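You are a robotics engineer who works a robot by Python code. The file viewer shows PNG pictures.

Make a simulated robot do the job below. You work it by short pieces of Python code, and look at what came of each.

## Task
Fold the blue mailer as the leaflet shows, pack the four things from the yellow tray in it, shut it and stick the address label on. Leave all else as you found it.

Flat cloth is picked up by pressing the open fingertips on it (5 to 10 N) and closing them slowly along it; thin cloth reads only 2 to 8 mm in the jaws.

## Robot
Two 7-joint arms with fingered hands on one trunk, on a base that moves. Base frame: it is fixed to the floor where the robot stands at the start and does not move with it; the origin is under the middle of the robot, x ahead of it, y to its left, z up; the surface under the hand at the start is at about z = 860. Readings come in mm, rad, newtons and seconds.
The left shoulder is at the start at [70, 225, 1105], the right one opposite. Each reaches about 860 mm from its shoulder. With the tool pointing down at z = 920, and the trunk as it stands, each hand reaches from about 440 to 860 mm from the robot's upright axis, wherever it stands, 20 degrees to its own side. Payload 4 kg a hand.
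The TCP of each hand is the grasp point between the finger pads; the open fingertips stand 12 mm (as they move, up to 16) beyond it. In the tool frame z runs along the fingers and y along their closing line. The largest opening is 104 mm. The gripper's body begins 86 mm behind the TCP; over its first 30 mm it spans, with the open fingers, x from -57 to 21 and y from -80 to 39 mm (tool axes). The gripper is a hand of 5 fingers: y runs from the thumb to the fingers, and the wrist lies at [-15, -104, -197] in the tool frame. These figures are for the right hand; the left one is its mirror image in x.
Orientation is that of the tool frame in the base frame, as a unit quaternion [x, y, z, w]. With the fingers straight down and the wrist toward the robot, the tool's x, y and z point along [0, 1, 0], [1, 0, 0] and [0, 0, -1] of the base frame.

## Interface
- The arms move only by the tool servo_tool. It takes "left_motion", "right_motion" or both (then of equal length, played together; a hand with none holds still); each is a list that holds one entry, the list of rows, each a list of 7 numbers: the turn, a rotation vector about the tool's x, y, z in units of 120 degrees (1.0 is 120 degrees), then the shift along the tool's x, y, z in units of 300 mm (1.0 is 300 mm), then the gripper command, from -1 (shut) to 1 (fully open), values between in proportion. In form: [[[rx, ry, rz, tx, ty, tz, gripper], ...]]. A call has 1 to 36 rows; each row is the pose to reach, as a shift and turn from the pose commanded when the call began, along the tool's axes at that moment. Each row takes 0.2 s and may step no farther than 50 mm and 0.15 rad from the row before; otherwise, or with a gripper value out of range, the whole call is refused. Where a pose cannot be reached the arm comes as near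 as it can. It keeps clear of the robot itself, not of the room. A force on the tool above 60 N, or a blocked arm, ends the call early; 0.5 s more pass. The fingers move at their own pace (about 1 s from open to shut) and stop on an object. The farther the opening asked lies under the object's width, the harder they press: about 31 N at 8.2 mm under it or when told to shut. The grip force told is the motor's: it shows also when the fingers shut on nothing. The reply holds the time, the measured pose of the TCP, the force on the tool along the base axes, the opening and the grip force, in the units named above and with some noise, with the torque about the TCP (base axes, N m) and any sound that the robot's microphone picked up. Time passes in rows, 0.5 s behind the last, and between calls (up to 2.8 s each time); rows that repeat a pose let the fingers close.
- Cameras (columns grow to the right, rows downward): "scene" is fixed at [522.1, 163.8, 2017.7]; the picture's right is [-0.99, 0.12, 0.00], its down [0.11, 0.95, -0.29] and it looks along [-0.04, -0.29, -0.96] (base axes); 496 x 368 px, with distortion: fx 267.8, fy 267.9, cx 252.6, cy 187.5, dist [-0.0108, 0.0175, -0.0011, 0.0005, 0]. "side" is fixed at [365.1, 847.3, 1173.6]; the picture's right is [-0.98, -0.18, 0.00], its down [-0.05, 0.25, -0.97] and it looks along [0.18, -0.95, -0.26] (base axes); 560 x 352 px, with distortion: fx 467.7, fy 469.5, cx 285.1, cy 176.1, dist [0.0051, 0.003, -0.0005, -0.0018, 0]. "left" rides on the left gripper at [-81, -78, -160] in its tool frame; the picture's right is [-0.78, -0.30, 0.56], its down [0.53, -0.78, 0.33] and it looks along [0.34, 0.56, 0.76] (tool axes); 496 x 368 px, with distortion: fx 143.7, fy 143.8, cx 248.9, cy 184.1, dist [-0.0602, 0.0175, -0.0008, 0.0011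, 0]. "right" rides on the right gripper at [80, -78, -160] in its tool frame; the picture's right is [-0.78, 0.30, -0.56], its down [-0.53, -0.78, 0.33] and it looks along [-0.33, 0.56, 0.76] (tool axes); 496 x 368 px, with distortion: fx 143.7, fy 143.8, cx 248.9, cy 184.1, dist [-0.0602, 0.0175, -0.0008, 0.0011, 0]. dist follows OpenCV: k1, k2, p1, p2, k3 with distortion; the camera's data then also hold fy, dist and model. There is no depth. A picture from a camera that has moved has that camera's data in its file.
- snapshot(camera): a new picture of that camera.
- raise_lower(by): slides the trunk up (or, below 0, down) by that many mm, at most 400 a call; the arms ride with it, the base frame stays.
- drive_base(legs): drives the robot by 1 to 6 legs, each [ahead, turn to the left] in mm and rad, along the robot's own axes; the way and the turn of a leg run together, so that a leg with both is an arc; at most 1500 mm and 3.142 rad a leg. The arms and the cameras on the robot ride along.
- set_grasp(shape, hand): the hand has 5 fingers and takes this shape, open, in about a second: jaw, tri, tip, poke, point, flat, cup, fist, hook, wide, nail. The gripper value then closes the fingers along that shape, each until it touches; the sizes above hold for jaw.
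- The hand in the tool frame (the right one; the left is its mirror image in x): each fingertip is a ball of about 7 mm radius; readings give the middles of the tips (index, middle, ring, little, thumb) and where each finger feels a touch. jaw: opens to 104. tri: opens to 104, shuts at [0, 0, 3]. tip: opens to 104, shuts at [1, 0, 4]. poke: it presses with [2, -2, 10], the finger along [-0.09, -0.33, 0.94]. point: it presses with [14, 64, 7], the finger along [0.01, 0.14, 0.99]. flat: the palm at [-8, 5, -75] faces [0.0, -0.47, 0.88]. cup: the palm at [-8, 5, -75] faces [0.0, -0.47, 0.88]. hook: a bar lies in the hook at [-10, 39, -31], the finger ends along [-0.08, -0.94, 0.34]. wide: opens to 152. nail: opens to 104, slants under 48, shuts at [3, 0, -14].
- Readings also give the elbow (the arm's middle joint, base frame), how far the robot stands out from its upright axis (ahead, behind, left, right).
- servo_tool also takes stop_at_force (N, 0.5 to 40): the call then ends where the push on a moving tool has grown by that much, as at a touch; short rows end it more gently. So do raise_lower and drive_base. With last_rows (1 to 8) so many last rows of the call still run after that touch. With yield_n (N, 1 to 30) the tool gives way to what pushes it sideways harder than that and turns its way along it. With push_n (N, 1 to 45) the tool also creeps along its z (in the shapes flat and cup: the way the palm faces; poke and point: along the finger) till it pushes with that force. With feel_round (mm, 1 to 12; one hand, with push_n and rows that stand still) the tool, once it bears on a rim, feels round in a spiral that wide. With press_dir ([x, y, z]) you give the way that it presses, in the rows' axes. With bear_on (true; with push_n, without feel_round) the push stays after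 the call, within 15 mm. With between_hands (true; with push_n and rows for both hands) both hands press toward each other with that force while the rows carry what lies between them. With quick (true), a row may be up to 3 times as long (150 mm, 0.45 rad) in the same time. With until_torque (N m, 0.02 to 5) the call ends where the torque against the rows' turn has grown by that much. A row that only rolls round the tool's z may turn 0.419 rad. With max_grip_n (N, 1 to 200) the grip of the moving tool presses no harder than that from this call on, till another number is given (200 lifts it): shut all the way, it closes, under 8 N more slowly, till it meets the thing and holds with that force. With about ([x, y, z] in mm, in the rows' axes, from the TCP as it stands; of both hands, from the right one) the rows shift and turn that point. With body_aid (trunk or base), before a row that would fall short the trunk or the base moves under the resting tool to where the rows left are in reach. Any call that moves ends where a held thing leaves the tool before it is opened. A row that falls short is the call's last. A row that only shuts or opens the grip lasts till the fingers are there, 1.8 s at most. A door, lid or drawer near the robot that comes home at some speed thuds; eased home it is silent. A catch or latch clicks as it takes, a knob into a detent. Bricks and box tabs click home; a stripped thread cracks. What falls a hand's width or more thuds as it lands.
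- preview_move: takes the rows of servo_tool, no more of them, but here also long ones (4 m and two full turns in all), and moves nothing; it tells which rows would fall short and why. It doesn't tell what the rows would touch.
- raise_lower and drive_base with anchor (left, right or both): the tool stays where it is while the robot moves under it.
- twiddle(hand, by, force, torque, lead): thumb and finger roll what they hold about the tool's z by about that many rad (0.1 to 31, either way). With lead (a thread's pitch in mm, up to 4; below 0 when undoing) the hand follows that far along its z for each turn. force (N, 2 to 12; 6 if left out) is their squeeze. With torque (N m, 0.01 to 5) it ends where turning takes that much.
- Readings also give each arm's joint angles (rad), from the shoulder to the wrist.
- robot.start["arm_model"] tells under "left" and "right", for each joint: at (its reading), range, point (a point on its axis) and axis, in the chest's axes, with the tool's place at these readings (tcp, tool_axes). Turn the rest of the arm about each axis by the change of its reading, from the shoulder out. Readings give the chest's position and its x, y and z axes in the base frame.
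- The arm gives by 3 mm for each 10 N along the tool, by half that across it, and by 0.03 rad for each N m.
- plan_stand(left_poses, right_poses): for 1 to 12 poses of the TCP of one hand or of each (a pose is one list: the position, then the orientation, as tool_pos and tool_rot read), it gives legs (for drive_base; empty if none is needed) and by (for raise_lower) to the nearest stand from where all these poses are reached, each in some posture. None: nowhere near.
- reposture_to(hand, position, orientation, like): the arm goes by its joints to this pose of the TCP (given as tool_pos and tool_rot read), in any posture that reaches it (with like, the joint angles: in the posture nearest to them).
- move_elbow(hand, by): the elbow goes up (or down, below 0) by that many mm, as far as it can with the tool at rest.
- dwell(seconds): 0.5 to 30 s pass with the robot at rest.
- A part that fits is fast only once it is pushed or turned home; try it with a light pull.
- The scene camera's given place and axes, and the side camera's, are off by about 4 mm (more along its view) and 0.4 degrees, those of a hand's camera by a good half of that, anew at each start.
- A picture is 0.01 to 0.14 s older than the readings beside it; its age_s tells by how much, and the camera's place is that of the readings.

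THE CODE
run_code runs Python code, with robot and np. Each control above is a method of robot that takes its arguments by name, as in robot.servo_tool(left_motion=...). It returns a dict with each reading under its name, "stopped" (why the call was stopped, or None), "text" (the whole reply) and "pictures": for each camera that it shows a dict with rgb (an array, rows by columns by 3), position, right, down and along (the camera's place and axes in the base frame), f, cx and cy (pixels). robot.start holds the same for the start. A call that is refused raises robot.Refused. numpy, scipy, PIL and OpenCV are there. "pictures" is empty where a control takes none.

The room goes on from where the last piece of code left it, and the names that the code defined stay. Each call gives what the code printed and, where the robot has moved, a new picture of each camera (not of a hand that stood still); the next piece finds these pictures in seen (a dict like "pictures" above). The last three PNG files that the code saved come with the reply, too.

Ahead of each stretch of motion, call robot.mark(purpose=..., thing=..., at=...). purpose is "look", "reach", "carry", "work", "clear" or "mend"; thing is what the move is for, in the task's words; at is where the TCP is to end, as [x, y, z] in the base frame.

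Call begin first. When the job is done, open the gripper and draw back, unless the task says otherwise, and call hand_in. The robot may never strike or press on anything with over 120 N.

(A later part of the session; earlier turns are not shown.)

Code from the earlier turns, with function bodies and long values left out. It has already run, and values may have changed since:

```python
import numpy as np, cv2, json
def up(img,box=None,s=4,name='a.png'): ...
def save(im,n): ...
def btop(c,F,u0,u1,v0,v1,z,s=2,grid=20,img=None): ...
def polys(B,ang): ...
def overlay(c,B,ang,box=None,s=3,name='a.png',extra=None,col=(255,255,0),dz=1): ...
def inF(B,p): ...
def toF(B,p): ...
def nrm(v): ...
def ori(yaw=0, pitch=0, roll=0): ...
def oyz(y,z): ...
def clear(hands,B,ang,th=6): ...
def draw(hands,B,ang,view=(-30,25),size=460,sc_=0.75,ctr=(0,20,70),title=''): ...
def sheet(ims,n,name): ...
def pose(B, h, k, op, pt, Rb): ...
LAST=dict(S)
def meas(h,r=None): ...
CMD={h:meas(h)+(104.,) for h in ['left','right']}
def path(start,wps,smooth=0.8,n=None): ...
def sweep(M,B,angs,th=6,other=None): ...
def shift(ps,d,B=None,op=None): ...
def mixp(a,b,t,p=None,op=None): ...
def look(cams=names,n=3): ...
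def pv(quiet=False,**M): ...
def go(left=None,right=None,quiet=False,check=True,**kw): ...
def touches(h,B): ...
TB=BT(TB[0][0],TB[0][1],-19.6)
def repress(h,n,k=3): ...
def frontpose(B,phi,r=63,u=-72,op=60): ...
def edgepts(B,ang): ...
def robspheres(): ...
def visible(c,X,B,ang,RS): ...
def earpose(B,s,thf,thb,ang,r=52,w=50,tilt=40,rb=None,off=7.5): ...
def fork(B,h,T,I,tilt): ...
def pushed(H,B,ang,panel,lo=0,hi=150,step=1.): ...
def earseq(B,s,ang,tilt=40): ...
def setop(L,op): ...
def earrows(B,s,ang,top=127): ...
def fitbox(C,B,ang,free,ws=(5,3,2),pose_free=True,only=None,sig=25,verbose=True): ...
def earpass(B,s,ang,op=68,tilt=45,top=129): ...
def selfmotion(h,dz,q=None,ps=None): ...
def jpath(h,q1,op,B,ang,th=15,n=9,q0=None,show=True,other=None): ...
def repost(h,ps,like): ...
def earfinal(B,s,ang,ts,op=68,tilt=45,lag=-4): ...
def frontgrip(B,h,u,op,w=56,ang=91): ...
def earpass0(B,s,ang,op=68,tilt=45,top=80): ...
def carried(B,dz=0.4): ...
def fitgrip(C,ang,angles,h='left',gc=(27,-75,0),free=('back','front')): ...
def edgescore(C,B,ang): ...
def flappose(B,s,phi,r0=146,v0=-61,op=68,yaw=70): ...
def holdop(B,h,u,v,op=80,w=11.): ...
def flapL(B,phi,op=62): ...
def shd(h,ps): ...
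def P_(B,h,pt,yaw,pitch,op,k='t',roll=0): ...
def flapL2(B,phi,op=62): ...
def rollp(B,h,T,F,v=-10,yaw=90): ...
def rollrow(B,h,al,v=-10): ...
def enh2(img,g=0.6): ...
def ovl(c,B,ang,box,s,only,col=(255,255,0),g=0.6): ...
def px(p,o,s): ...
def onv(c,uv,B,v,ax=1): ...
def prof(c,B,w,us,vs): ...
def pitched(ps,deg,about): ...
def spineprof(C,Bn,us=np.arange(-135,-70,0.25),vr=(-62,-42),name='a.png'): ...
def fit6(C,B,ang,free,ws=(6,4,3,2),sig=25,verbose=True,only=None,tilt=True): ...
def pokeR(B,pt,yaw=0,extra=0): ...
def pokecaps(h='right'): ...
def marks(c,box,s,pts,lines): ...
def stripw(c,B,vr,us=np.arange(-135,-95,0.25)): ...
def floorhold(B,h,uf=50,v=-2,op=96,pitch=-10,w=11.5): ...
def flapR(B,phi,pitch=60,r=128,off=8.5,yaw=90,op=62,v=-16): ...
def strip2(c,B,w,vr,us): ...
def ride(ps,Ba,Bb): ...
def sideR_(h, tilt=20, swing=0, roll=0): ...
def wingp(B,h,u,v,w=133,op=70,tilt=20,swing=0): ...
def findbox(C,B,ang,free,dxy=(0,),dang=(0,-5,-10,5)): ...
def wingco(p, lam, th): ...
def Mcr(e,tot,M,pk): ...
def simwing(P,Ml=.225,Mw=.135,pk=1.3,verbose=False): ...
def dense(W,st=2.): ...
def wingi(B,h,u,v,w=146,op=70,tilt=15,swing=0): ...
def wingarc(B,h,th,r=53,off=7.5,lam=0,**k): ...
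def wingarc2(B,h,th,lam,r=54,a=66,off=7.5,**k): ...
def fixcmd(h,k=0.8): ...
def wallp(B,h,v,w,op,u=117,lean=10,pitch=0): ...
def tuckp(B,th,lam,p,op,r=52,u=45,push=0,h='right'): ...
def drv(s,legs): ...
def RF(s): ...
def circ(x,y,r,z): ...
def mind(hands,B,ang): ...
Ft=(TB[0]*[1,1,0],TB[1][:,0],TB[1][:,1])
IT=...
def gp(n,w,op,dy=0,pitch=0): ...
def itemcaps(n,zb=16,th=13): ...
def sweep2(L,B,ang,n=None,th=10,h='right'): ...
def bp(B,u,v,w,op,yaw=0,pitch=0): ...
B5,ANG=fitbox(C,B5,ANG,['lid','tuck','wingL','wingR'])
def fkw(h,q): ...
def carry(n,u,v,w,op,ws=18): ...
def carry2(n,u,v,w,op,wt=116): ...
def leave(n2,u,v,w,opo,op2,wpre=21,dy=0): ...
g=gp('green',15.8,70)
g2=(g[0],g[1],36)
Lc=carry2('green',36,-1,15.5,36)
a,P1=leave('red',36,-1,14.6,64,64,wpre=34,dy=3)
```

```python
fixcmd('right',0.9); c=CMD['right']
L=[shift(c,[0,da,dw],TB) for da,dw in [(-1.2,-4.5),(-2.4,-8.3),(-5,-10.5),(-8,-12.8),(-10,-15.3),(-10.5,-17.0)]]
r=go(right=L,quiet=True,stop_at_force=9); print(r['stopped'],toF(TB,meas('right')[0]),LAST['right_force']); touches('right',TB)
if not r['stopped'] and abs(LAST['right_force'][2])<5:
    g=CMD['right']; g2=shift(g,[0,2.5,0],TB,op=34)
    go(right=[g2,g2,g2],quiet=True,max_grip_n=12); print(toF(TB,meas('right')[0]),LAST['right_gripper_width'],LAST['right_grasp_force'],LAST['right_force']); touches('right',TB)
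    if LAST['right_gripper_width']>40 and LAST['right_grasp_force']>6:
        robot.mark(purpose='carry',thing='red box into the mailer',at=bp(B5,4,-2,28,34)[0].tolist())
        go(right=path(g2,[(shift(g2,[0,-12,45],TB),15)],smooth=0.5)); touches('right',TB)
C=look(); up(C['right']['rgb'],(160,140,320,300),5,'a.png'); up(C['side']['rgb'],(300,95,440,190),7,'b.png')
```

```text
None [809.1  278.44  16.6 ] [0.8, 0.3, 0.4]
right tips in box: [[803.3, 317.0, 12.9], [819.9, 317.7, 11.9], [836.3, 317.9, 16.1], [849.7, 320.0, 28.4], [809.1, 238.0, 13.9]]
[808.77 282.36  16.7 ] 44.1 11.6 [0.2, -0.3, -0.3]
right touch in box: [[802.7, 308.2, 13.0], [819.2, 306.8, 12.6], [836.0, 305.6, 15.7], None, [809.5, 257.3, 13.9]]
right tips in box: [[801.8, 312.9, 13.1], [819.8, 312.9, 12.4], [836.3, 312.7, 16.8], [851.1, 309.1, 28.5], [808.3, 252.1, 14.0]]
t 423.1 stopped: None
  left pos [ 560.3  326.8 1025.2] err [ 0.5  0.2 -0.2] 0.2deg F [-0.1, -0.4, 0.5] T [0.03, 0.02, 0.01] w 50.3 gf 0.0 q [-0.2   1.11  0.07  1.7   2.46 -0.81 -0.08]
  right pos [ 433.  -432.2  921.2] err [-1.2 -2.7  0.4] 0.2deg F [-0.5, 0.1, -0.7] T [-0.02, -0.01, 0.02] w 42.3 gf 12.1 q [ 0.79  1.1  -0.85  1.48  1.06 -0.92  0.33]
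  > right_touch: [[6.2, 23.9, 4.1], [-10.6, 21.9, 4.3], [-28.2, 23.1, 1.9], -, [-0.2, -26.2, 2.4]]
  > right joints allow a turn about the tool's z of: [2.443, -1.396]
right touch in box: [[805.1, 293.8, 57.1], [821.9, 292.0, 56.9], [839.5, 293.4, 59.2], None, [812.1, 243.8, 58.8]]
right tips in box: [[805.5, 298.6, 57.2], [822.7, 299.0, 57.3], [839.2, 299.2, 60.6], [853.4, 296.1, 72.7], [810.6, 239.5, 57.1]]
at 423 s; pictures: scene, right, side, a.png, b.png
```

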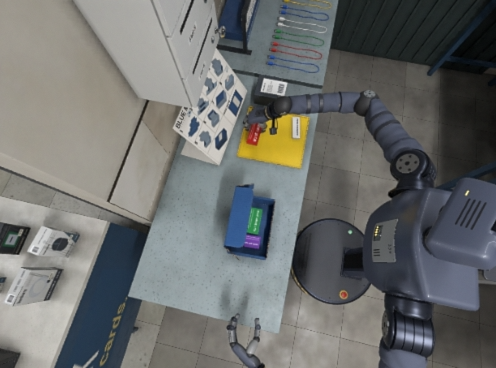

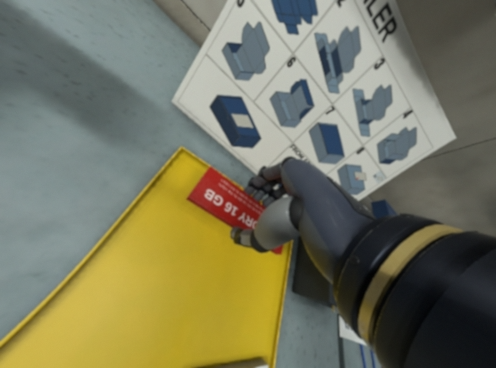

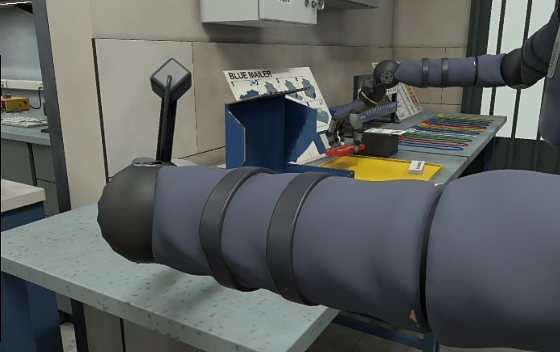

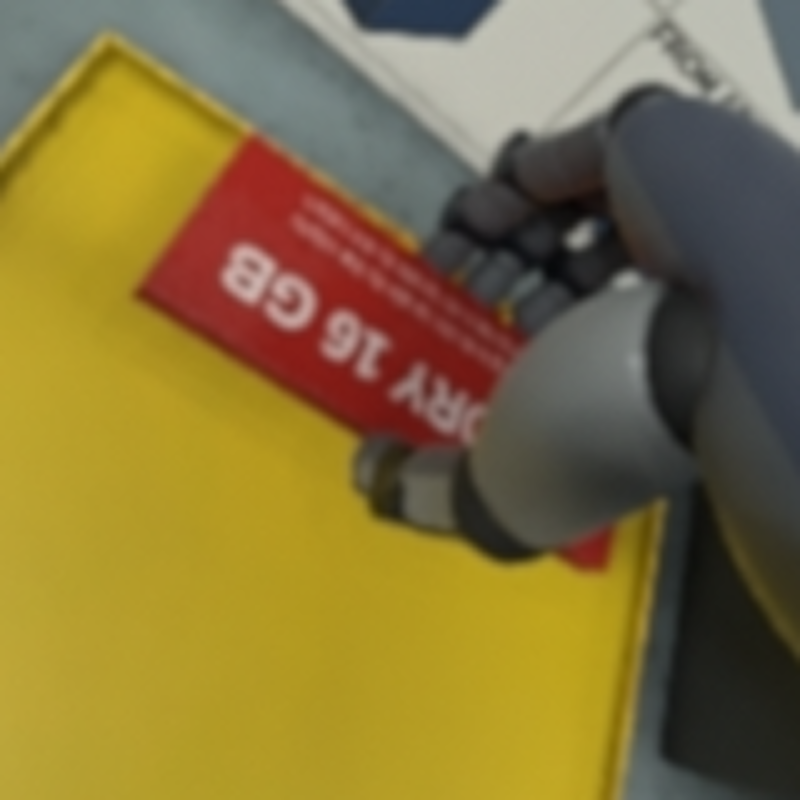

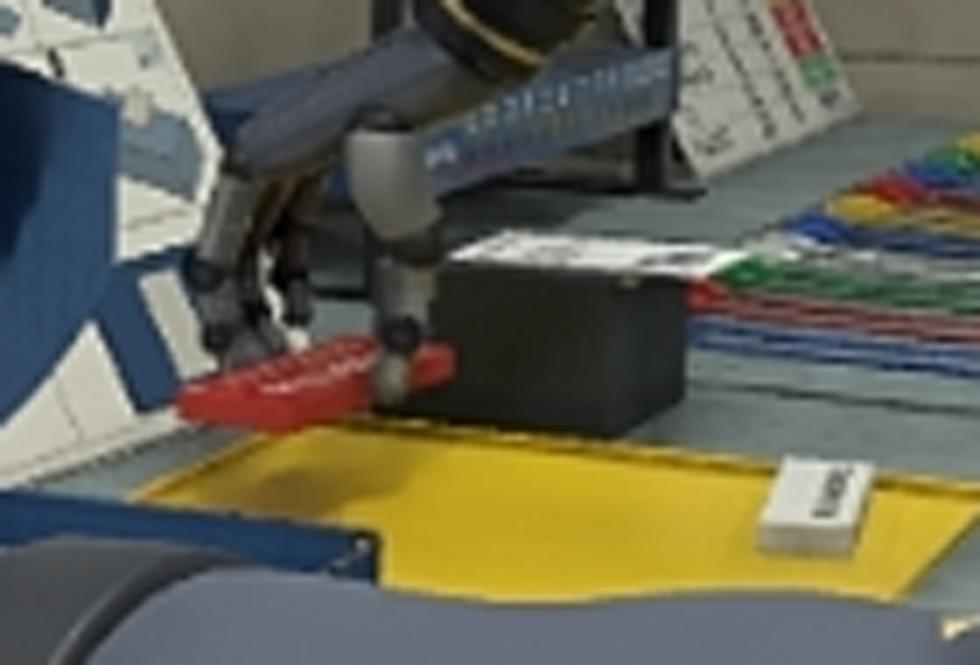

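```python
Lc=carry2('red',3,-3,33,34,wt=118)
sweep2(setop(Lc,44),B5,ANG,'red',14); print(len(Lc),[round(shd('right',p)) for p in Lc])
if pv(right=Lc):
    r=go(right=Lc,quiet=True)
    r=go(right=[bp(B5,3,-3,w,34) for w in (31,29,27,25)],stop_at_force=2.5); touches('right',B5); print(toF(B5,meas('right')[0]))
```

```text
21 [487, 461, 431, 401, 373, 350, 334, 324, 317, 317, 325, 339, 355, 374, 394, 411, 420, 427, 432, 435, 436]
21 rows; ['every row is in reach']
t 429.5 stopped: stopped in row 4 (right hand): the force on the tool changed by as much as was asked; the commanded pose now lies on the row's line, as far along as the tool got
  left pos [ 560.1  326.8 1022.6] err [ 0.3  0.2 -2.8] 0.2deg F [0.0, -0.3, 0.6] T [0.02, 0.02, 0.0] w 50.3 gf 0.1 q [-0.2   1.11  0.07  1.7   2.47 -0.81 -0.07]
  right pos [503.3   5.  887.4] err [0. 0. 0.] 0.0deg F [0.1, 0.0, 0.5] T [-0.03, -0.01, -0.02] w 42.3 gf 11.8 q [ 0.87  0.32 -1.24  1.77  0.33 -1.52  1.2 ]
  > right_touch: [[6.0, 23.9, 4.1], [-10.6, 22.6, 3.6], [-28.4, 22.8, 0.7], -, [0.3, -26.4, 2.6]]
  > right joints allow a turn about the tool's z of: [1.92, -3.665]
  > stopped in row 4 (right hand): the force on the tool changed by as much as was asked; the commanded pose now lies on the row's line, as far along as the tool got
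right touch in box: [[-5.9, 21.3, 23.2], [10.7, 19.9, 23.7], [28.5, 20.1, 26.5], None, [-0.3, -29.0, 24.9]]
right tips in box: [[-5.7, 26.1, 23.3], [11.1, 25.7, 23.2], [28.0, 26.2, 26.7], [42.2, 23.0, 38.7], [-0.4, -34.0, 24.7]]
[ 0.05 -2.64 27.4 ]
at 430 s; pictures: scene, right, side
```

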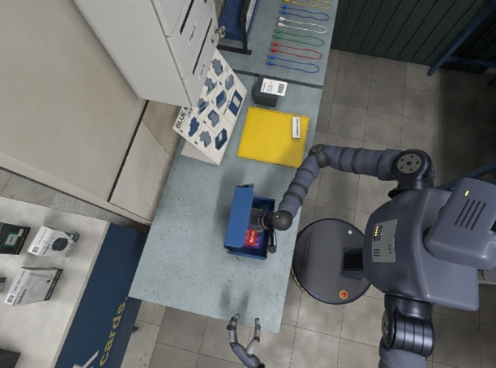

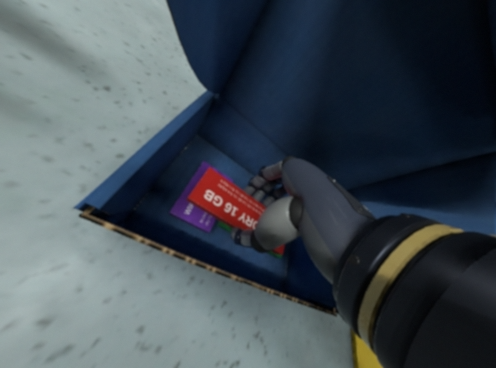

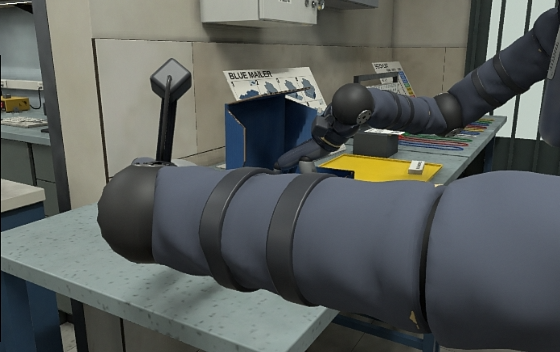

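```python
IT['white']['c']=(890.5,89.5); IT['white']['yaw']=10.2
a,P1=leave('white',3,-3,27.6,58,54,wpre=21)
a=a[1:]+a[2:]
sweep2(P1,B5,ANG,None,14); print(len(P1),[round(shd('right',p)) for p in P1])
if pv(right=a+P1):
    go(right=a[:2],quiet=True); print(LAST['right_gripper_width'],LAST['right_force'],LAST.get('right_touch'))
    robot.mark(purpose='reach',thing='white box in the tray',at=gp('white',15,54)[0].tolist())
    r=go(right=P1)
    C=look(); save(btop(C['right'],Ft,780,980,20,160,876,s=4,grid=10),'a.png'); touches('right',TB)
```

```text
23 [434, 427, 420, 406, 384, 360, 340, 323, 313, 313, 320, 332, 345, 352, 358, 366, 378, 393, 409, 422, 428, 433, 435]
26 rows; ['every row is in reach']
53.6 [0.5, 0.5, -0.5] None
t 435.5 stopped: None
  left pos [ 560.1  326.7 1022.6] err [ 0.3  0.1 -2.8] 0.2deg F [0.1, -0.2, 0.3] T [-0.01, -0.02, 0.0] w 50.3 gf 0.1 q [-0.2   1.11  0.07  1.7   2.46 -0.81 -0.07]
  right pos [ 238.1 -442.5  880.6] err [ 0.9 -0.4 -0.4] 0.1deg F [0.5, 1.0, 0.4] T [0.0, -0.02, -0.01] w 54.2 gf 0.0 q [ 0.48  1.68 -1.11  1.78  1.62 -0.3  -0.1 ]
  > right joints allow a turn about the tool's z of: [0.0, 0.0]
right tips in box: [[874.7, 122.9, 16.5], [891.5, 125.2, 16.4], [908.2, 130.0, 20.8], [920.9, 132.0, 32.7], [893.5, 56.4, 17.7]]
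at 435 s; pictures: scene, right, side, a.png
```

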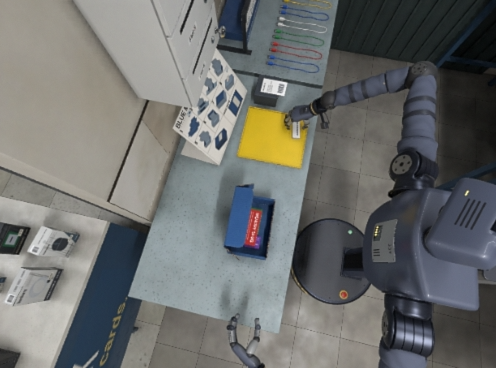

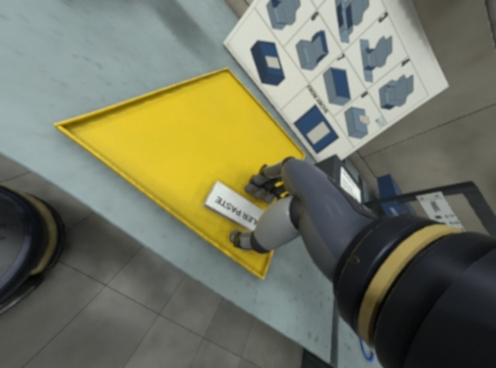

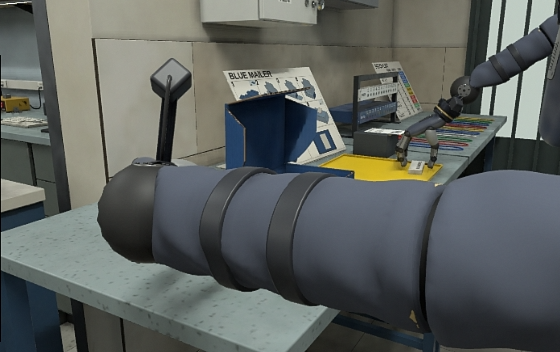

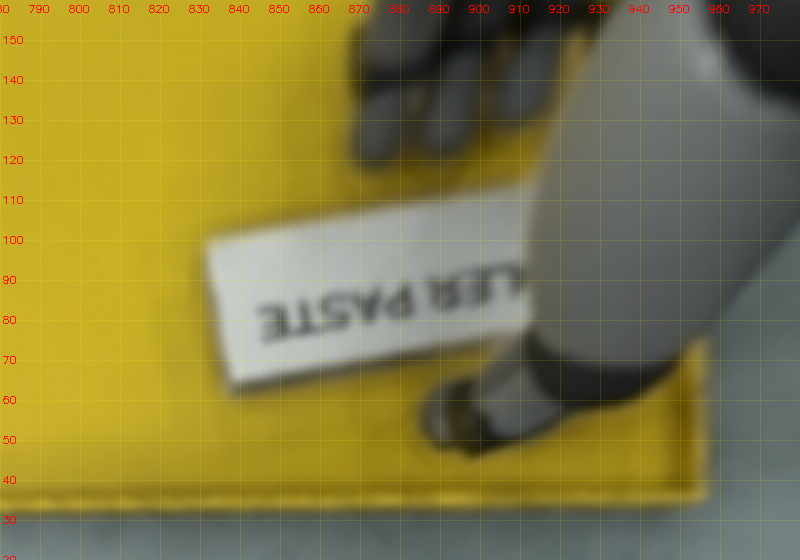

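```python
g=shift(CMD['right'],[0,1,-5],TB); g2=(g[0],g[1],20)
lift=path(g2,[(shift(g2,[-10,8,45],TB),15)],smooth=0.5)
def carry3(g,n,u,v,w,op,wt=116):
    y=IT[n]['yaw']
    return path(g,[(bp(B5,310,-45,wt-8,op,yaw=0.5*y),36),(bp(B5,135,-62,wt,op,yaw=0.08*y),40),(bp(B5,u*0.6+18,-48,wt,op),34),(bp(B5,u,v-5,98,op),22),(bp(B5,u,v,w+12,op),20),(bp(B5,u,v,w,op),8)],smooth=0.7)
Lc=carry3(lift[-1],'white',3,-3,42,20)
print(pv(right=[g,g2]+lift+Lc), LAST['right_elbow'])
sweep2(setop(Lc,34),B5,ANG,'white',14)
```

```text
28 rows; ['every row is in reach']
True [-111.8, -369.2, 1264.3]
at 435 s; pictures: scene, side
```

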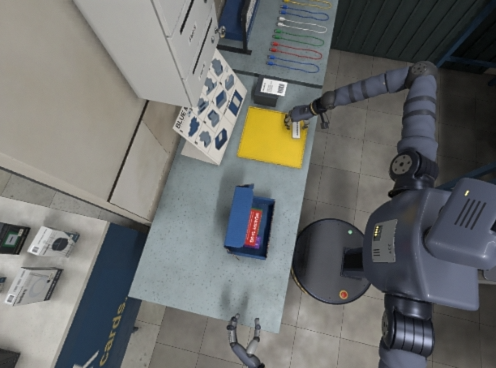

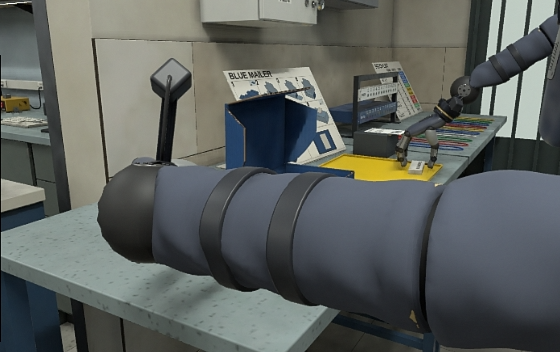

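```python
go(right=[g,g2,g2,g2],quiet=True,max_grip_n=12); wg=toF(TB,meas('right')[0])[2]; print(wg,LAST['right_gripper_width'],LAST['right_grasp_force'],LAST['right_force']); touches('right',TB)
if LAST['right_gripper_width']>25 and LAST['right_grasp_force']>6:
    robot.mark(purpose='carry',thing='white box into the mailer',at=bp(B5,3,-3,38,20)[0].tolist())
    gl=shift(g2,[-10,8,50],TB)
    Lc=path(g2,[(gl,16),(bp(B5,310,-45,108,20,yaw=5),36),(bp(B5,135,-62,118,20,yaw=1),40),(bp(B5,20,-48,118,20),34),(bp(B5,3,-8,100,20),22),(bp(B5,3,-3,55,20),20),(bp(B5,3,-3,43,20),8)],smooth=0.7)
    sweep2(setop(Lc,34),B5,ANG,'white',14)
    r=go(right=Lc,quiet=True)
    if not r['stopped']:
        r=go(right=[bp(B5,3,-3,w,20) for w in (41,39,37,35,33)],stop_at_force=2.5); touches('right',B5); print(toF(B5,meas('right')[0]))
```

```text
15.899999999999977 28.1 12.0 [1.1, 0.6, 0.1]
right touch in box: [[878.3, 104.2, 11.5], [894.1, 105.0, 11.8], [911.4, 107.0, 16.3], None, [890.1, 70.4, 12.9]]
right tips in box: [[877.6, 108.3, 11.3], [894.4, 110.4, 12.0], [910.5, 112.4, 16.5], [925.1, 112.5, 28.0], [890.3, 65.0, 12.8]]
t 444.0 stopped: stopped in row 4 (right hand): the force on the tool changed by as much as was asked; the commanded pose now lies on the row's line, as far along as the tool got
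  left pos [ 559.9  326.8 1022.6] err [ 0.1  0.2 -2.8] 0.2deg F [0.8, -0.2, 0.0] T [0.0, 0.04, 0.03] w 50.3 gf 0.0 q [-0.2   1.11  0.07  1.7   2.46 -0.81 -0.07]
  right pos [503.7   5.9 899.9] err [-0.   0.1  0.6] 0.0deg F [0.0, 0.8, 1.9] T [0.04, -0.06, 0.0] w 26.1 gf 12.6 q [ 0.87  0.3  -1.2   1.78  0.32 -1.56  1.17]
  > right_touch: [[5.8, 16.1, 3.6], [-10.7, 14.8, 5.2], [-26.6, 13.9, 0.1], -, [-0.3, -19.0, 3.5]]
  > right joints allow a turn about the tool's z of: [0.698, -3.665]
  > stopped in row 4 (right hand): the force on the tool changed by as much as was asked; the commanded pose now lies on the row's line, as far along as the tool got
right touch in box: [[-6.7, 13.6, 36.3], [9.8, 12.3, 34.8], [25.6, 11.4, 39.9], None, [-0.6, -21.5, 36.4]]
right tips in box: [[-6.7, 18.5, 35.3], [9.8, 17.7, 35.7], [26.5, 17.6, 40.1], [40.7, 14.2, 52.1], [-1.6, -26.3, 37.3]]
[-0.93 -2.51 39.9 ]
at 444 s; pictures: scene, right, side
```

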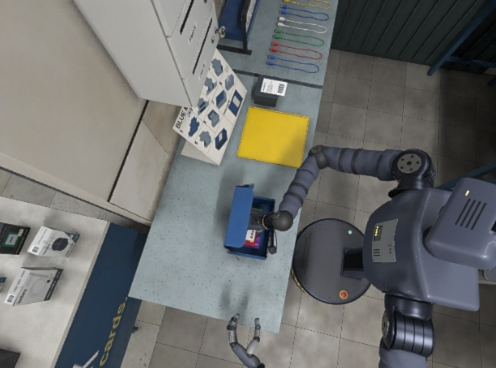

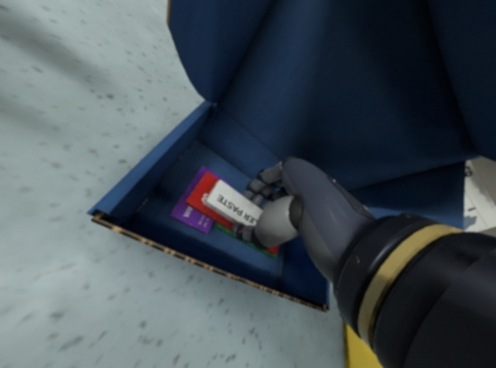

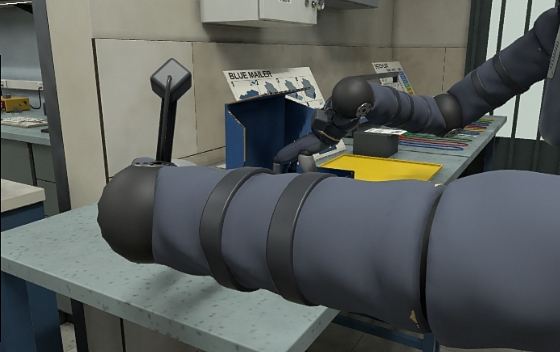

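```python
C=look()
B6,ANG=fitbox(C,B5,ANG,['lid','tuck','wingL','wingR'])
print(LAST['left_fingertips'],LAST['left_shape'])
HV,HW=76.3,77.7
def lidF(lam):
    l=np.radians(lam); return np.array([0,-np.sin(l),np.cos(l)]),np.array([0,np.cos(l),np.sin(l)])   # a, n
def lidp(B,h,lam,th=97,a=108,t=35,op=50,gap=0,out=0):
    A_,N_=lidF(lam); S_=np.array([-1. if h=='left' else 1.,0,0]); t=np.radians(t)
    y=N_*np.cos(t)-S_*np.sin(t); z=-S_*np.cos(t)-N_*np.sin(t); R=oyz(y,z); hh=op/2+7.3
    d=2*hh*np.cos(t)-1.2*np.sin(t)-8.5; e=np.radians(th-90); s=110-d*np.tan(e)+10.1/np.cos(e)+out
    return pose(B,h,[0,-hh,2.9],op,np.array([0,HV,HW])+a*A_+(gap-d)*N_+s*S_,R)
def tuckq(B,lam,th=109,u=15,op=50,f=None,gap=0,out=0,r=42):
    A_,N_=lidF(lam); t=np.radians(th); hh=op/2+7.3
    ta=150.5+r*np.cos(t)+8.7*np.sin(t); tn=-r*np.sin(t)+8.7*np.cos(t); dn=8.5-tn; da=np.sqrt((2*hh)**2-dn**2)
    y=nrm(-da*A_+dn*N_); x=np.array([-1.,0,0]); R=np.c_[x,y,np.cross(x,y)]
    return pose(B,'right',[0,-hh,3.5],op,np.array([u,HV,HW])+(ta+out)*A_+(tn+gap)*N_,R)
ims=[]
for lam,view in ((0,(-30,25)),(30,(-30,25)),(57,(-30,25))):
    an={**ANG,'lid':lam,'wingL':97,'wingR':97}; H={h:lidp(B6,h,lam) for h in ('left','right')}
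    print(lam,clear(H,B6,an,8),[round(shd(h,H[h])) for h in H]); ims.append(draw(H,B6,an,view,ctr=(0,20,120),sc_=0.62))
an={**ANG,'lid':59,'wingL':90,'wingR':90,'tuck':109}
bs=pose(B6,'left',[-15.5,0,0],90,(12,77.5+1,42),ori(-90,15))
H={'left':bs,'right':tuckq(B6,59)}; print(clear(H,B6,an,12),[round(shd(h,H[h])) for h in H])
ims+=[draw(H,B6,an,v,ctr=(0,0,120),sc_=0.8) for v in ((-30,25),(-90,0),(150,20))]
sheet(ims,3,'a.png')
P=polys(B6,an); print({k:toF(B6,P[k]).round(1).tolist() for k in ('front','back','lid')}); print(toF(B6,P['tuck']).round(1))
```

```text
{'scene': 352, 'side': 118, 'left': 472, 'right': 316} pose [507.3   2.9 -16.7] {'lid': 1.0, 'tuck': 75.2, 'wingL': 62.9, 'wingR': 65.7} med 0.85
[[-6.4, 31.8, 3.7], [11.1, 32.0, 3.9], [27.0, 33.0, -0.5], [42.3, 34.5, -11.9], [-0.3, -34.4, 2.8]] wide
0 ['l.m2-lid 0', 'l.t2-wingL 2', 'r.m2-lid 0', 'r.t2-wingR 2'] [586, 608]
30 ['l.m2-lid 0', 'l.t2-wingL 2', 'r.m2-lid 0', 'r.t2-wingR 2'] [544, 567]
57 ['l.m2-lid 0', 'l.t2-wingL 2', 'r.m2-lid 0', 'r.t2-wingR 2'] [524, 546]
['l.t0-back 1', 'l.t0-lid 1', 'r.m2-lid -0', 'r.t2-tuck 1'] [598, 332]
{'front': [[-117.0, -76.3, 1.0], [117.0, -76.3, 1.0], [117.0, -77.6, 77.2], [10.0, -77.6, 77.2], [7.0, -77.5, 69.7], [-0.0, -77.5, 67.2], [-7.0, -77.5, 69.7], [-10.0, -77.6, 77.2], [-117.0, -77.6, 77.2]], 'back': [[-117.0, 76.3, 1.0], [117.0, 76.3, 1.0], [117.0, 76.3, 77.7], [-117.0, 76.3, 77.7]], 'lid': [[-110.0, 76.3, 77.7], [110.0, 76.3, 77.7], [110.0, -52.7, 155.2], [-110.0, -52.7, 155.2]]}
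[[-105.   -52.7  155.2]
 [ 105.   -52.7  155.2]
 [ 104.   -64.5   99.9]
 [  99.   -66.5   90.2]
 [  90.   -67.4   86.3]
 [ -90.   -67.4   86.3]
 [ -99.   -66.5   90.2]
 [-104.   -64.5   99.9]]
at 444 s; pictures: a.png
```

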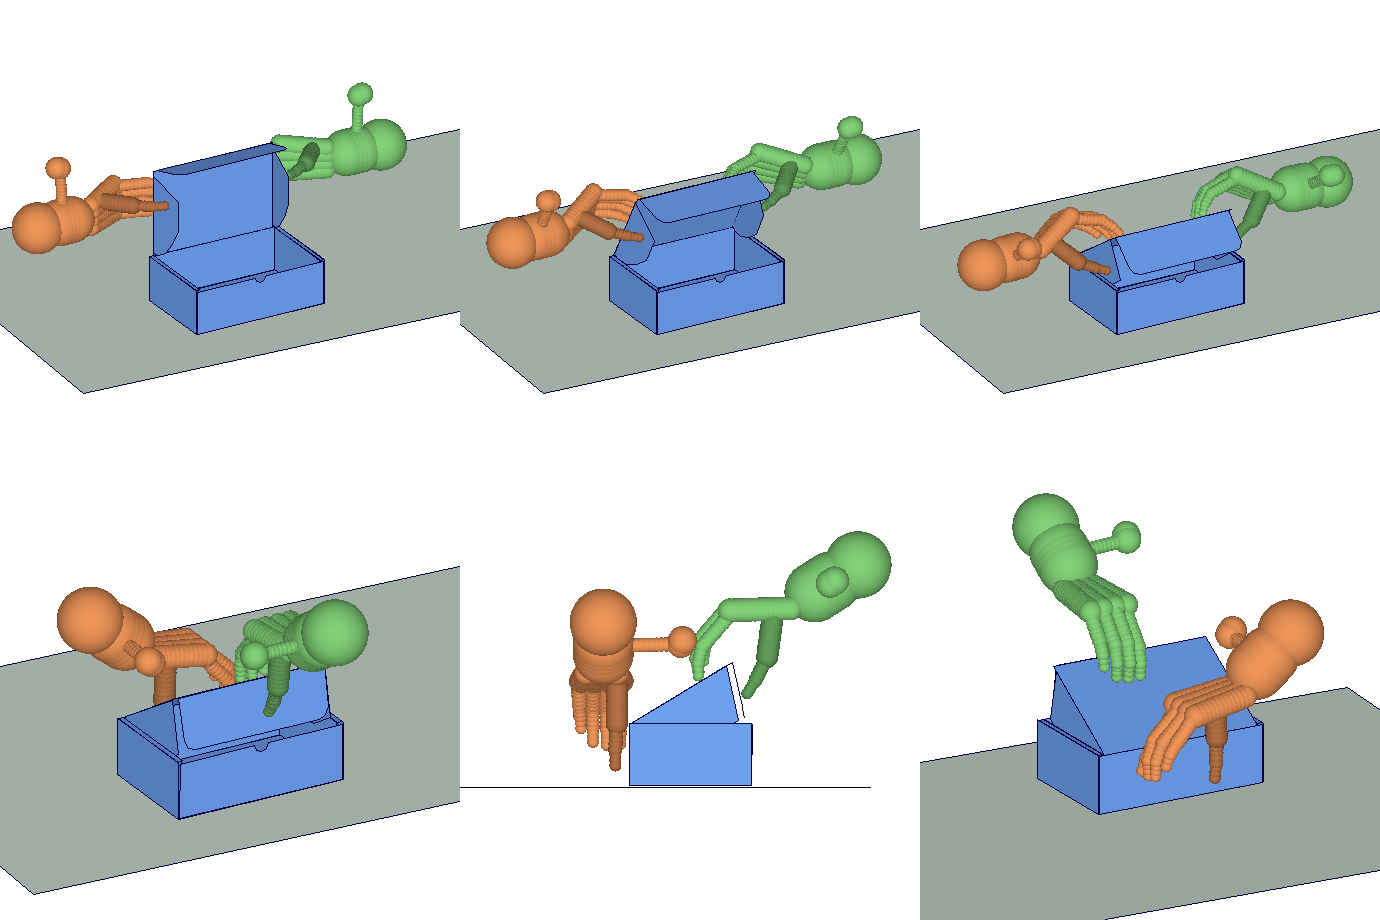

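```python
fixcmd('left',1.0)
TT=32
preL=lidp(B6,'left',1,t=TT,gap=7,out=42); preR=lidp(B6,'right',1,t=TT,gap=7,out=42)
c=CMD['right']; o=(c[0],c[1],50)
m1=bp(B6,3,-8,95,50); m2=bp(B6,30,-55,120,50)
m3=mixp(bp(B6,0,0,0,50),preR,0.45,p=inF(B6,[150,-62,150]),op=50); m4=mixp(bp(B6,0,0,0,50),preR,0.85,p=inF(B6,[205,0,178]),op=50); m5=shift(preR,[22,-2,0],B6)
PR=path(o,[(m1,22),(m2,28),(m3,34),(m4,30),(m5,24),(preR,14)],smooth=0.7)
PL=path(CMD['left'],[(shift(preL,[-30,0,0],B6),20),(preL,10)],smooth=0.7); PL=[CMD['left']]*(len(PR)-len(PL))+PL
print(len(PR),[round(shd('right',p)) for p in PR]); sweep({'left':PL,'right':PR},B6,ANG,th=13)
inw={h:[lidp(B6,h,1,t=TT,gap=g_,out=o_) for g_,o_ in ((7,32),(7,22),(6,13),(4,6),(2,2),(1,0))] for h in ('left','right')}
arc={h:[lidp(B6,h,l,t=TT) for l in np.linspace(5,57,8)] for h in ('left','right')}
print(pv(left=PL+inw['left']+arc['left'],right=PR+inw['right']+arc['right']))
```

```text
22 [431, 425, 415, 395, 370, 349, 339, 337, 343, 356, 375, 402, 434, 466, 498, 529, 555, 578, 599, 611, 613, 612]
8 ['r.r0-wingR 11']
9 ['r.m0-wingR 11']
21 ['l.m2-lid 11', 'l.m2-wingL 11', 'r.m2-lid 11', 'r.m2-wingR 11']
36 rows; ['every row is in reach']
True
at 444 s; pictures: scene, side
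```

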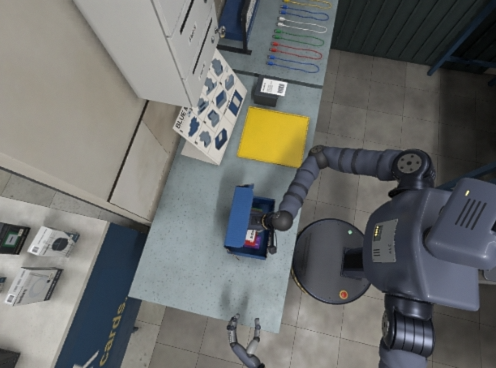

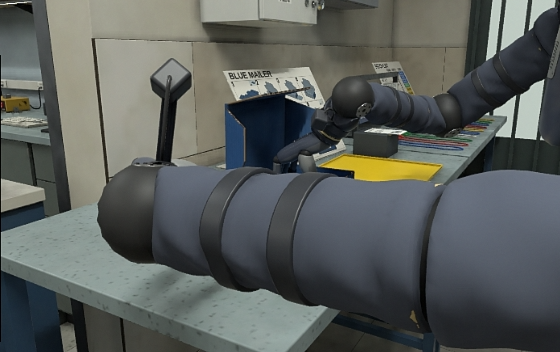

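```python
m2=bp(B6,28,-60,120,50); m3=mixp(bp(B6,0,0,0,50),preR,0.45,p=inF(B6,[152,-74,150]),op=50)
PR=path(o,[(m1,22),(m2,28),(m3,34),(m4,30),(m5,24),(preR,14)],smooth=0.7)
PL=path(CMD['left'],[(shift(preL,[-30,0,0],B6),20),(preL,10)],smooth=0.7); PL=[CMD['left']]*(len(PR)-len(PL))+PL
sweep({'left':PL,'right':PR},B6,ANG,th=13)
go(right=[o,o],quiet=True); print(LAST['right_gripper_width'],LAST.get('right_touch'))
robot.mark(purpose='reach',thing="mailer's lid and wings",at=preR[0].tolist())
r=go(left=PL,right=PR)
C=look()
B6,ANG=fitbox(C,B6,ANG,['lid','tuck','wingL','wingR'])
touches('left',B6); touches('right',B6)
save(np.concatenate([overlay(C[k],B6,ANG,None,2,None) for k in ('left','right')],1),'a.png')
```

```text
22 ['l.m2-lid 11', 'l.m2-wingL 11', 'r.m2-lid 11', 'r.m2-wingR 11']
49.3 None
t 450.4 stopped: None
  left pos [ 610.   119.4 1046.1] err [-0.1 -0.8  0.6] 0.3deg F [0.6, -0.4, -0.4] T [0.01, 0.01, -0.03] w 50.3 gf 0.1 q [ 0.79  0.51 -0.54  0.95  2.3  -1.37 -0.03]
  right pos [ 527.6 -153.  1046.3] err [-0.8 -1.4  0.8] 0.3deg F [-0.2, -0.1, -0.1] T [-0.05, -0.03, 0.03] w 49.3 gf 0.1 q [ 0.87  0.4  -0.43  0.74  2.16 -1.55 -0.05]
  > left joints allow a turn about the tool's z of: [0.698, -1.745]
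  > right joints allow a turn about the tool's z of: [1.571, -0.349]
{'scene': 368, 'side': 105, 'left': 334, 'right': 297} pose [506.7   3.5 -16.7] {'lid': -0.1, 'tuck': 75.7, 'wingL': 60.5, 'wingR': 66.9} med 0.91
left tips in box: [[-120.7, 90.3, 193.0], [-120.4, 90.7, 175.5], [-123.5, 94.2, 159.7], [-132.3, 101.8, 144.5], [-156.8, 34.9, 185.8]]
right tips in box: [[124.1, 89.6, 192.8], [123.2, 89.8, 175.2], [126.4, 94.3, 158.1], [135.2, 101.4, 144.7], [159.1, 35.2, 186.0]]
at 450 s; pictures: scene, right, left, side, a.png
```

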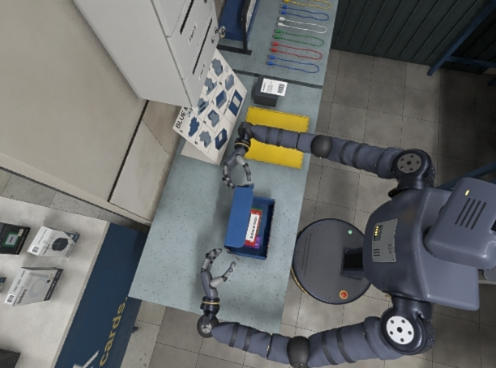

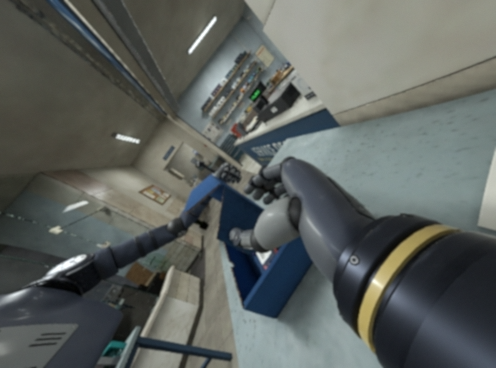

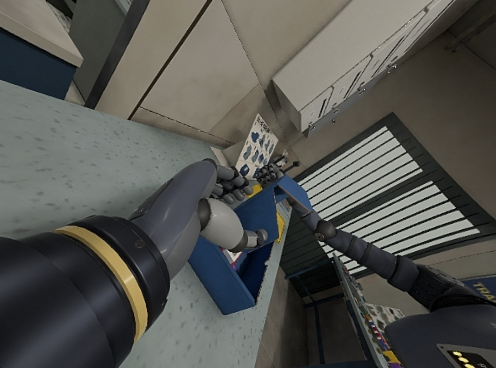

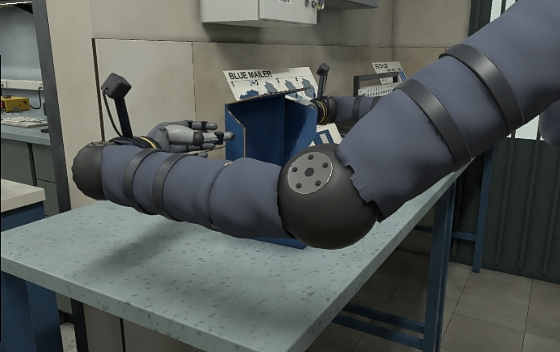

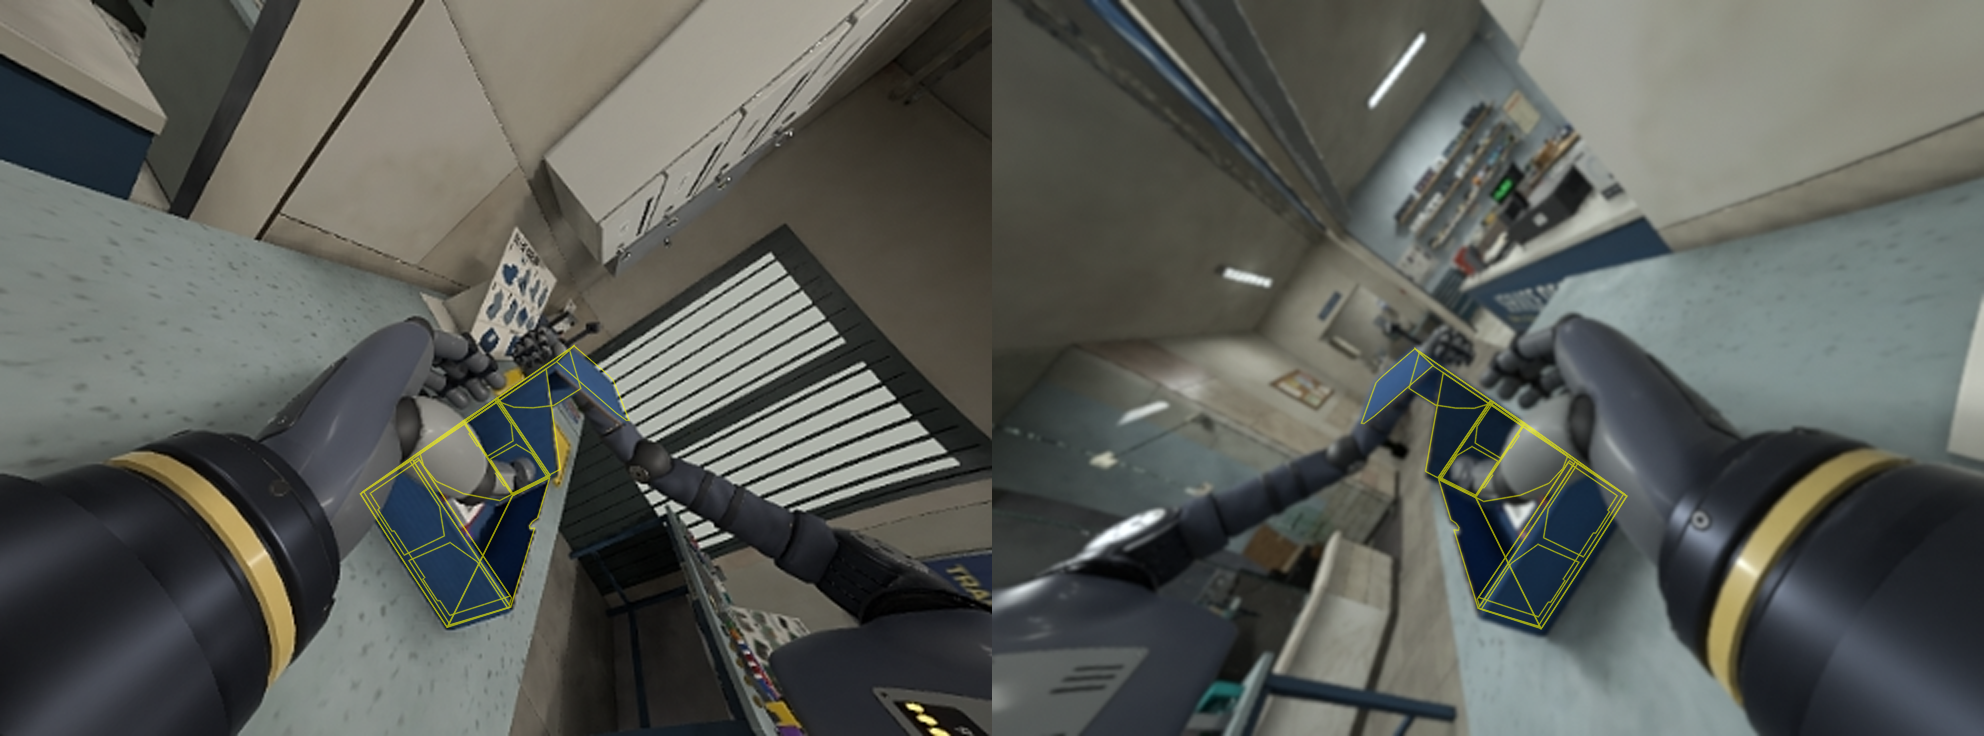

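```python
for h in CMD: fixcmd(h,0.7)
M={h:[lidp(B6,h,0,t=TT,gap=g_,out=o_) for g_,o_ in ((5,32),(5,22),(5,13),(4,6),(2,2))]+[lidp(B6,h,l,t=TT,a=108-l/25) for l in (1,4,7.5,11,14.5,18)] for h in ('left','right')}
robot.mark(purpose='work',thing='shut the lid, wings inside the side walls',at=lidp(B6,'right',57,t=TT)[0].tolist())
r=go(**M)
C=look()
B7,A7=fitbox(C,B6,{**ANG,'lid':18,'wingL':96,'wingR':96},['lid','tuck','wingL','wingR'])
touches('left',B7); touches('right',B7)
overlay(C['left'],B7,A7,(150,150,340,340),4.5,'a.png'); overlay(C['right'],B7,A7,(156,150,346,340),4.5,'b.png'); overlay(C['scene'],B7,A7,(200,160,300,280),7,'c.png');
```

```text
t 453.1 stopped: None
  left pos [ 561.8   91.2 1035.4] err [ 0.2 -0.1  0.8] 0.2deg F [0.6, 0.8, 1.2] T [-0.01, 0.02, 0.0] w 50.1 gf 0.0 q [ 0.64  0.51 -0.49  1.21  2.25 -1.23 -0.24]
  right pos [ 503.8  -99.8 1035.1] err [-0.3  0.3  0.5] 0.2deg F [0.1, -1.2, 0.9] T [0.01, 0.01, 0.03] w 49.9 gf 0.1 q [ 0.7   0.41 -0.4   1.07  2.14 -1.4  -0.24]
  > left_touch: [[-5.7, 27.2, 8.3], -, -, -, [-0.4, -29.2, 9.6]]
  > right_touch: [[6.2, 27.0, 7.8], -, -, -, [-0.2, -28.9, 8.6]]
  > left joints allow a turn about the tool's z of: [0.873, -2.443]
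  > right joints allow a turn about the tool's z of: [2.269, -0.698]
  > heard: click, click
{'scene': 398, 'side': 141, 'left': 307, 'right': 225} pose [502.6   8.1 -16.4] {'lid': 14.1, 'tuck': 77.5, 'wingL': 98.2, 'wingR': 91.6} med 0.71
left touch in box: [[-74.8, 49.2, 186.5], None, None, None, [-104.0, 4.9, 166.6]]
left tips in box: [[-76.2, 55.0, 189.2], [-76.0, 60.5, 172.5], [-79.1, 68.4, 158.4], [-87.9, 80.2, 146.1], [-112.0, 6.0, 165.6]]
right touch in box: [[82.4, 47.8, 186.8], None, None, None, [111.0, 4.0, 165.9]]
right tips in box: [[82.8, 55.0, 188.9], [82.8, 58.8, 171.6], [86.3, 68.1, 156.5], [95.2, 78.7, 145.8], [118.2, 3.0, 166.2]]
at 453 s; pictures: scene, right, left, side, a.png, b.png, c.png
```

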